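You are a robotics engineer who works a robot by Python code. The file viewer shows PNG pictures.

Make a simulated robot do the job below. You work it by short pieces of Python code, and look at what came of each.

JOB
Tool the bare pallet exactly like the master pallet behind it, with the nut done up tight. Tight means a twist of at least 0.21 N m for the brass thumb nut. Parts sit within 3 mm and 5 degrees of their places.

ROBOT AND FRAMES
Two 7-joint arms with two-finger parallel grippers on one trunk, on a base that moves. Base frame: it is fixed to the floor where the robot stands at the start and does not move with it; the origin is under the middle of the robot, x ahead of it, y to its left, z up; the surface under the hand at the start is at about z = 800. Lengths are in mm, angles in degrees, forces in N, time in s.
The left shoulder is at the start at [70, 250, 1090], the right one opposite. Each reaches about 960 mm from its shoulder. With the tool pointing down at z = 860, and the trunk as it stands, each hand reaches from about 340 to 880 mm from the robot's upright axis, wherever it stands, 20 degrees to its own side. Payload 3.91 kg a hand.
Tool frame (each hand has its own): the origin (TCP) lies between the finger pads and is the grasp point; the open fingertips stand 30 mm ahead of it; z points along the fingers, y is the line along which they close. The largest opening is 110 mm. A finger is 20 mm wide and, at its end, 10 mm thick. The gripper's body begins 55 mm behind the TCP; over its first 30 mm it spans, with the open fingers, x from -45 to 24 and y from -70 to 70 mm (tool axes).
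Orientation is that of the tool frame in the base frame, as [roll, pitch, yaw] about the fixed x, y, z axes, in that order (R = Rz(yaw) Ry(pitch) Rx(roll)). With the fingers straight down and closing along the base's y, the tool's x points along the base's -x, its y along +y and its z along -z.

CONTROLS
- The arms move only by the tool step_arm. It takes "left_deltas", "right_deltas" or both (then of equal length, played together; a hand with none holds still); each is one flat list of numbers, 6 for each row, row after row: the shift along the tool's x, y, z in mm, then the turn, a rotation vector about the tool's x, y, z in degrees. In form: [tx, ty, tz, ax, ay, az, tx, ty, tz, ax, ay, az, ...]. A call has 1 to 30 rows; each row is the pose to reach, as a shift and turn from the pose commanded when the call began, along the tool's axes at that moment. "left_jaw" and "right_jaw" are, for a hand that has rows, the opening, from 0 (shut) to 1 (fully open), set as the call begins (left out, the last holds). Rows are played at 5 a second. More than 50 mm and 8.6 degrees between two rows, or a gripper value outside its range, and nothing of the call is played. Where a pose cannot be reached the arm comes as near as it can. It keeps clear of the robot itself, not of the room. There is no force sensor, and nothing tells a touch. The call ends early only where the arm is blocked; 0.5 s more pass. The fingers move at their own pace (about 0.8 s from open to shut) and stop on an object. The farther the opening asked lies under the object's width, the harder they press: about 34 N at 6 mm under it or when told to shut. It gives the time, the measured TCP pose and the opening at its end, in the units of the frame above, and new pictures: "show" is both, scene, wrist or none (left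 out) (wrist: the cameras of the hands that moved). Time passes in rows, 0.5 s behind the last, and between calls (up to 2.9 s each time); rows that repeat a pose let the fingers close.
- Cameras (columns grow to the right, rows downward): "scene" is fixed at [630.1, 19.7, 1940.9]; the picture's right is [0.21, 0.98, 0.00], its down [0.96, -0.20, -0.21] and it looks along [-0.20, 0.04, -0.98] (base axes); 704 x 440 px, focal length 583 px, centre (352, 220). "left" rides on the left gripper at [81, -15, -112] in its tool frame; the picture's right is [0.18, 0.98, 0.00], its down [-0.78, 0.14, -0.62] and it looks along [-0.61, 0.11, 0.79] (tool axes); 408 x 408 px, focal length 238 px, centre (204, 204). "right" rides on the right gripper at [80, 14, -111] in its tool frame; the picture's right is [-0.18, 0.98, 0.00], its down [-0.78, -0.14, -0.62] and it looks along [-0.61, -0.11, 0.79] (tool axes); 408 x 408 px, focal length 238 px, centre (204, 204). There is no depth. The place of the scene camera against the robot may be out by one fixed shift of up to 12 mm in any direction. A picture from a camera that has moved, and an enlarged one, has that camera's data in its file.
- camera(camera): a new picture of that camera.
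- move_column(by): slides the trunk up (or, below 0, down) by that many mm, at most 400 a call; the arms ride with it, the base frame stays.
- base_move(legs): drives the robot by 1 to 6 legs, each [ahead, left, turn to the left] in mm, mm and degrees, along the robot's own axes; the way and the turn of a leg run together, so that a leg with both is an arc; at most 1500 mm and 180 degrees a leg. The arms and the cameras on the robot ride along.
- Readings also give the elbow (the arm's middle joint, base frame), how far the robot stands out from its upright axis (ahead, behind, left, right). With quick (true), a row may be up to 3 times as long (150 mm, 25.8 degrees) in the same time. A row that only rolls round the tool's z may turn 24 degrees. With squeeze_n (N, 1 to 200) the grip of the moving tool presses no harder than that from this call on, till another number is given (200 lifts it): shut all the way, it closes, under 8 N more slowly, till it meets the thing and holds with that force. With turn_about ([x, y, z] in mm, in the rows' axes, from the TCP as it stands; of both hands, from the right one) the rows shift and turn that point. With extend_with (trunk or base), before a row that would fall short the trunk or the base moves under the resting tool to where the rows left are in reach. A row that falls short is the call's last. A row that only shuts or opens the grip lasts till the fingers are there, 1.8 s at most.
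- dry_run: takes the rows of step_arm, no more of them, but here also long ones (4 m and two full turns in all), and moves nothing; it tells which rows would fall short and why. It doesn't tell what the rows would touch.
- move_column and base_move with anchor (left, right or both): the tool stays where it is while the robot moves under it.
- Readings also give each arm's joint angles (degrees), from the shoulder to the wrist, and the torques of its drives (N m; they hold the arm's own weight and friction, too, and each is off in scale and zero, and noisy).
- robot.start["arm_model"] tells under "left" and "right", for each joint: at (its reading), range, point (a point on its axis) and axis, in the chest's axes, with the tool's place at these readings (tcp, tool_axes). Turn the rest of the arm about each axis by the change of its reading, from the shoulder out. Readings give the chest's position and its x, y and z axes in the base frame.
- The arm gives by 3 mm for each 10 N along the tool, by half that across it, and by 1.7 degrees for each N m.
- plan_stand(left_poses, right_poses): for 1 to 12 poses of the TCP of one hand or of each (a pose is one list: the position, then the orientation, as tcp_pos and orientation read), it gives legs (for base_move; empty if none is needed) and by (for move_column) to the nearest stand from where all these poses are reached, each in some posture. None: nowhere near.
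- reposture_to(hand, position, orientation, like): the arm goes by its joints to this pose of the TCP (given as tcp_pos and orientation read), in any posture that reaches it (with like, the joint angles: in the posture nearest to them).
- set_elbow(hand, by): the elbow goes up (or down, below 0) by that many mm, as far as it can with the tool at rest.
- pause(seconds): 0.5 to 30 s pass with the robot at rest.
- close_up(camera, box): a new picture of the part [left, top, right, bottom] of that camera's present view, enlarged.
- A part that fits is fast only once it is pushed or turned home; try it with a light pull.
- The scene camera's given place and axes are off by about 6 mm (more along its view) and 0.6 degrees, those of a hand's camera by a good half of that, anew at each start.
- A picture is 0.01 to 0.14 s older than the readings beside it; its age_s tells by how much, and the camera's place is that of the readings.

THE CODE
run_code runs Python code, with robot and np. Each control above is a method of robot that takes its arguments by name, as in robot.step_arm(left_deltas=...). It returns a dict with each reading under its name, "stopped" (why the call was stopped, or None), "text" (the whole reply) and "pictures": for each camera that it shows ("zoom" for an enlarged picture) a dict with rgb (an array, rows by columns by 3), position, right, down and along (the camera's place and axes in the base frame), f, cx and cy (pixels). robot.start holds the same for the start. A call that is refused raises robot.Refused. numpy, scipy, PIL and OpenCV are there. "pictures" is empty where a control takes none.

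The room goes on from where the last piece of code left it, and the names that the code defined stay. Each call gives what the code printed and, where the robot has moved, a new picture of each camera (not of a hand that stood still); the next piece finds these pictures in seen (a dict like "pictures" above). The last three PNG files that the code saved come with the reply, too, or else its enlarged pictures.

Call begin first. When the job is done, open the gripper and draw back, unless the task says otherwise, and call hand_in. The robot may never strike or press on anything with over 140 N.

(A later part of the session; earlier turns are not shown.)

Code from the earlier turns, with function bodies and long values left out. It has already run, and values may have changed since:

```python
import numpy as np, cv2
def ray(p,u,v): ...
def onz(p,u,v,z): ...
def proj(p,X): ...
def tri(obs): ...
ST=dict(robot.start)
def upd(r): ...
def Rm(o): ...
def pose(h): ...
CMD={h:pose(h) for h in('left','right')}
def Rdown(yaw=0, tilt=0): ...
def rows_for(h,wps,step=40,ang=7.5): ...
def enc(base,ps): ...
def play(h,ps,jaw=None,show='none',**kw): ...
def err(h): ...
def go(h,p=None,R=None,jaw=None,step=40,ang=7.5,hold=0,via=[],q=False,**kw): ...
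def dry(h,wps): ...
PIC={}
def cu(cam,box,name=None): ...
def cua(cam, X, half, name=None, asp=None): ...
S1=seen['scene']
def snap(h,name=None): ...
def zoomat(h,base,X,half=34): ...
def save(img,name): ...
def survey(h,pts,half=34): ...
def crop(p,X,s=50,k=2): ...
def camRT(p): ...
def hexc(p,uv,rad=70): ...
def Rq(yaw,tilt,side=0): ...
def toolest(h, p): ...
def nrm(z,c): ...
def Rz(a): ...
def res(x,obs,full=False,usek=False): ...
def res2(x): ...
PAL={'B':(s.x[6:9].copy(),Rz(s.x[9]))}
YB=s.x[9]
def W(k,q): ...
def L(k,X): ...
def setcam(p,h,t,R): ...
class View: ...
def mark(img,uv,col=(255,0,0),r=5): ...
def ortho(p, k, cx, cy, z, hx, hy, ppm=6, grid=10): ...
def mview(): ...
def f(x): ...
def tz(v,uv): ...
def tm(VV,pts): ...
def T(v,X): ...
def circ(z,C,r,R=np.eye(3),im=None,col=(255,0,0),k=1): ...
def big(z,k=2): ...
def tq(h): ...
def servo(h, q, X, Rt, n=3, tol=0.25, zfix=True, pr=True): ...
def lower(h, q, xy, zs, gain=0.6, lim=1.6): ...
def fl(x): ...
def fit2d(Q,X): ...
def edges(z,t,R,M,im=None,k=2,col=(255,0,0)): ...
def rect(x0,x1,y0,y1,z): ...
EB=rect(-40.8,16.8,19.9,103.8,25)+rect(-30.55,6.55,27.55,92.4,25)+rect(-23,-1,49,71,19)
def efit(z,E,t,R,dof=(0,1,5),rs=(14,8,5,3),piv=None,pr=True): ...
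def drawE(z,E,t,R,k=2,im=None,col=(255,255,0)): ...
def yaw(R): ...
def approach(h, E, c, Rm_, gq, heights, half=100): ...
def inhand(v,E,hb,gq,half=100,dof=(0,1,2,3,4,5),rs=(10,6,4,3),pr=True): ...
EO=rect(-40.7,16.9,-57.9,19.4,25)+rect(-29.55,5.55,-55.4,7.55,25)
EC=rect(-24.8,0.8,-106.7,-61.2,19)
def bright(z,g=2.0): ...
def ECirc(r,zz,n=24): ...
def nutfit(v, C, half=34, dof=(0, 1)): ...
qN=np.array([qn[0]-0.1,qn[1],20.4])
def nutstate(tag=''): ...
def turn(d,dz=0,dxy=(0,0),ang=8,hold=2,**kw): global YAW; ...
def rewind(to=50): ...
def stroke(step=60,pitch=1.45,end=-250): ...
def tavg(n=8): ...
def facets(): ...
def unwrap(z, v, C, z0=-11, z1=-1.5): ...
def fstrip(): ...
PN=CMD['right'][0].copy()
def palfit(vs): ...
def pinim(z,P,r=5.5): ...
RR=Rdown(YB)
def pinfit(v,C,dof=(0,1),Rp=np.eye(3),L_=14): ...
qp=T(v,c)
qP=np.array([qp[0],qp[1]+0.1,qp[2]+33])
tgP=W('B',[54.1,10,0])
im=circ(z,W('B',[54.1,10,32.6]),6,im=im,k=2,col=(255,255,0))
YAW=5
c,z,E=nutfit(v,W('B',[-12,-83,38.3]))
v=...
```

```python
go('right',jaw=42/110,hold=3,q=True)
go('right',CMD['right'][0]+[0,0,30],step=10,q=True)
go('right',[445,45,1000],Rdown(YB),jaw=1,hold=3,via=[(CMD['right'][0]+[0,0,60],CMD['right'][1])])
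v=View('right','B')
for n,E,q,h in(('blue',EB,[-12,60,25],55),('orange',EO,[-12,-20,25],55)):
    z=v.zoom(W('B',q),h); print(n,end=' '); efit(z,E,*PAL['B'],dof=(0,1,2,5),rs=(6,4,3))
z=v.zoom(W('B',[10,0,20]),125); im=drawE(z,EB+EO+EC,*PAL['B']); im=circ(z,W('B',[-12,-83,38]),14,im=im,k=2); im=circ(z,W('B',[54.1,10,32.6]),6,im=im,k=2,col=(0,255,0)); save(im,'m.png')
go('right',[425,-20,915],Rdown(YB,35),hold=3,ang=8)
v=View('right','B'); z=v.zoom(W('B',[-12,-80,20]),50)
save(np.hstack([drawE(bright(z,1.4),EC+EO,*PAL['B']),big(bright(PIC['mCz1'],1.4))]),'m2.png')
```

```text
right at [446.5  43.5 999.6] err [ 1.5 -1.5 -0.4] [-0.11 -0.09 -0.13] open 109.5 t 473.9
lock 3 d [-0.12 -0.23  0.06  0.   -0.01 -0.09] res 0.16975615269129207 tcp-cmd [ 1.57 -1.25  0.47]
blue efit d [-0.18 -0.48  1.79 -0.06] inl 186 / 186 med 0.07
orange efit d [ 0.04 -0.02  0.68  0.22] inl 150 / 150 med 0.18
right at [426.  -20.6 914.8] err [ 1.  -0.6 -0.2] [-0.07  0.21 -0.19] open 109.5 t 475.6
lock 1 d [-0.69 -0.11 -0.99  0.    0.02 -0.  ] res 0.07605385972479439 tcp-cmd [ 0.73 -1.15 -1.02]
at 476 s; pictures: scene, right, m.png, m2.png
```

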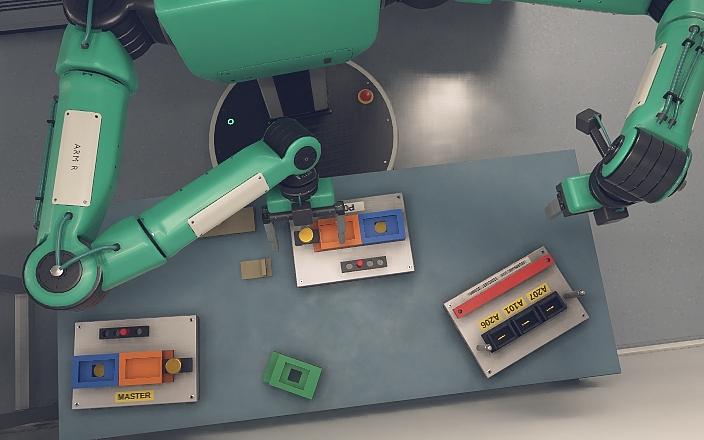

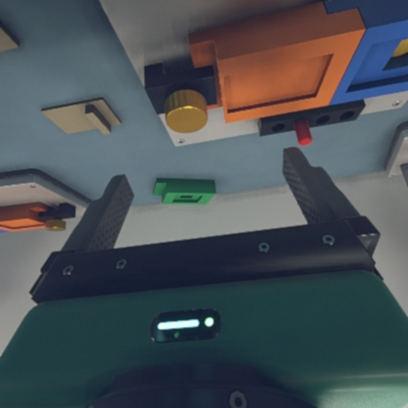

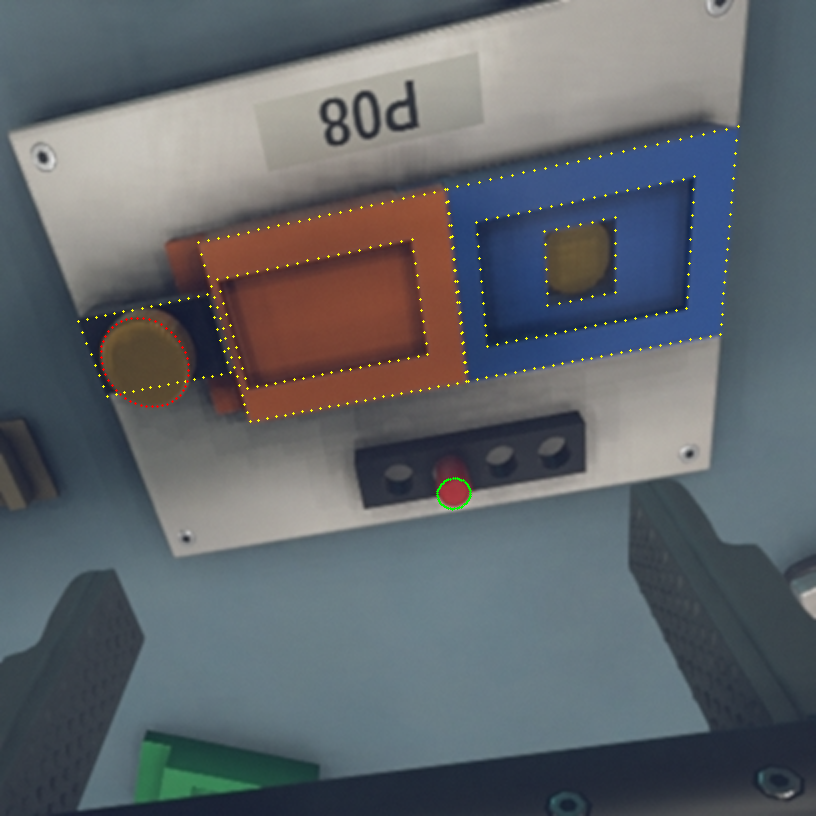

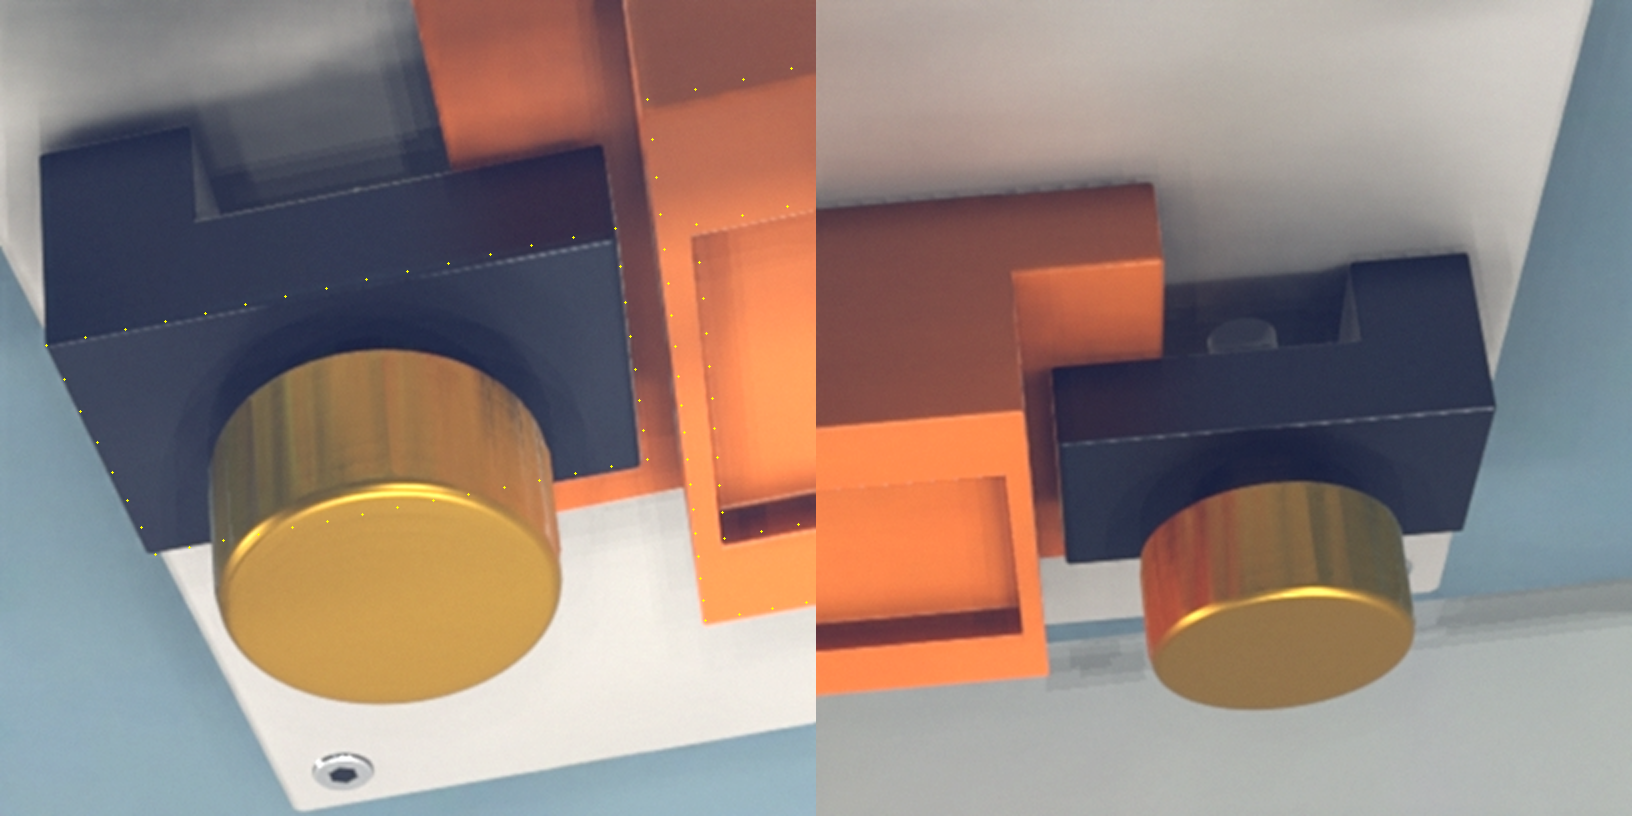

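```python
go('right',[440,-20,1010],Rdown(0,10),ang=8,q=True)
go('right',[470,-400,1080],Rdown(0),hold=2)
s2=snap('scene')
a=cu('scene',[275,180,430,300]); b=cu('scene',[58,300,213,420])
save(np.hstack([a['rgb'],b['rgb'][::-1,::-1]]),'m.png')
save(np.vstack([S1['rgb'],s2['rgb']]),'m2.png')
print(ST['left_opening'],ST['right_opening'],ST['left_tcp_pos'])
```

```text
right at [ 471.9 -402.7 1082.1] err [ 1.9 -2.7  2.1] [-0.1 -0.3  0.2] open 109.5 t 480.2
72.4 109.5 [499.1, 401.0, 1081.2]
at 480 s; pictures: scene, right, m.png, m2.png
```

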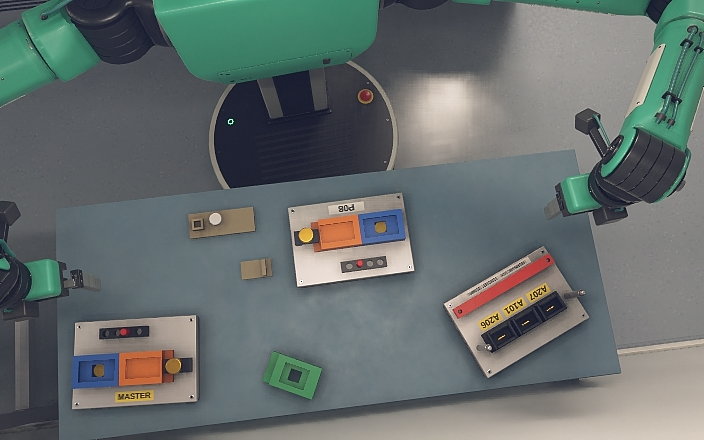

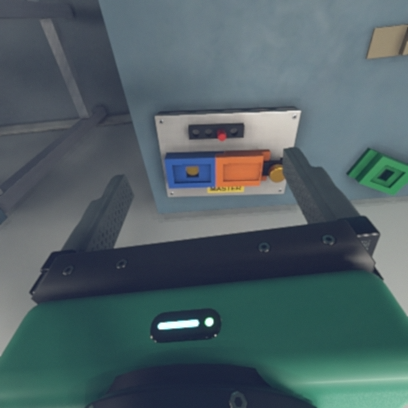

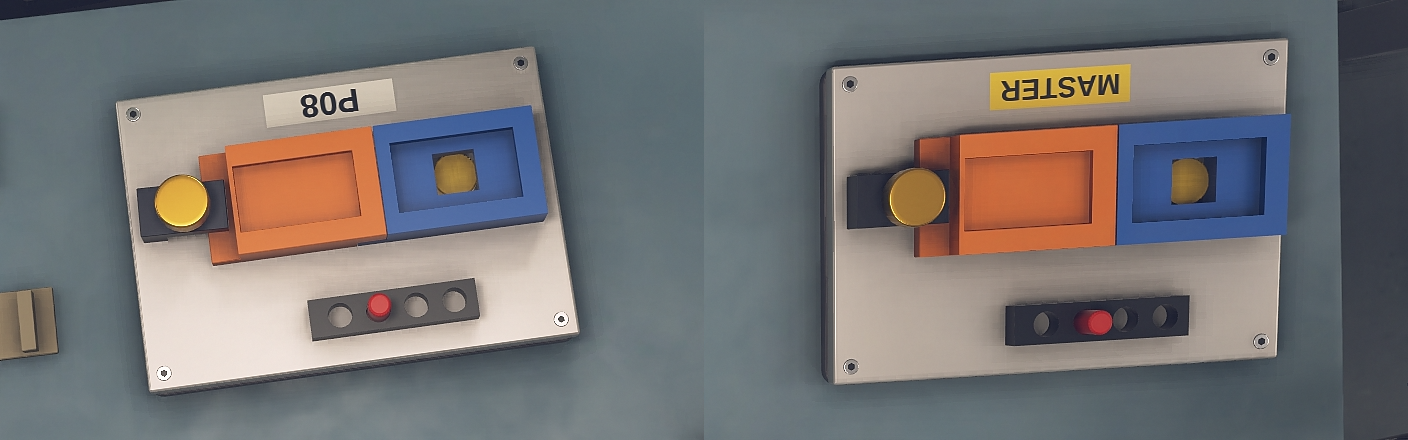

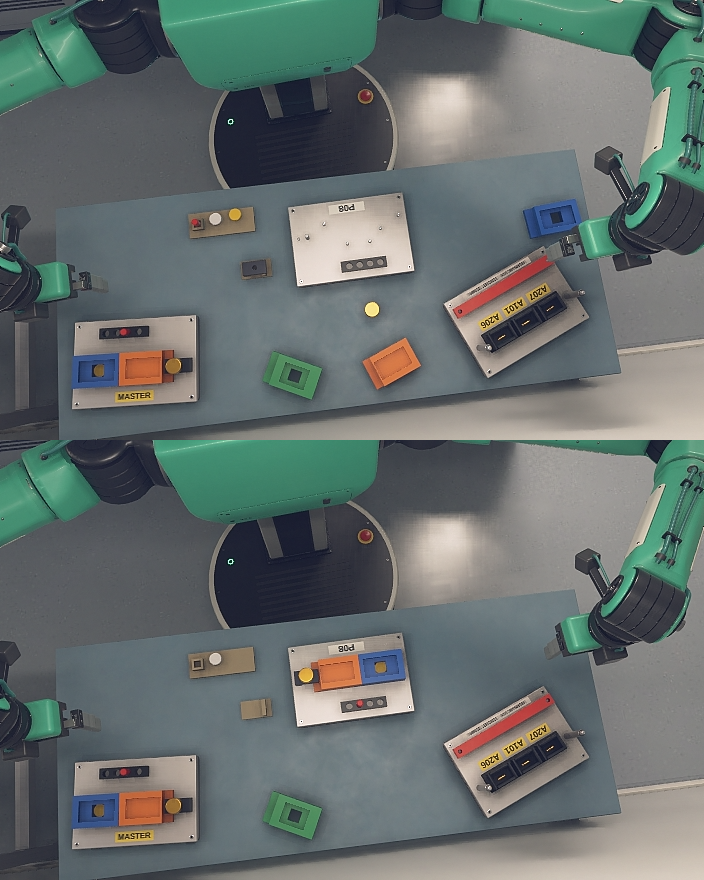

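Request:
hand_in()

```text
Handed in.
```

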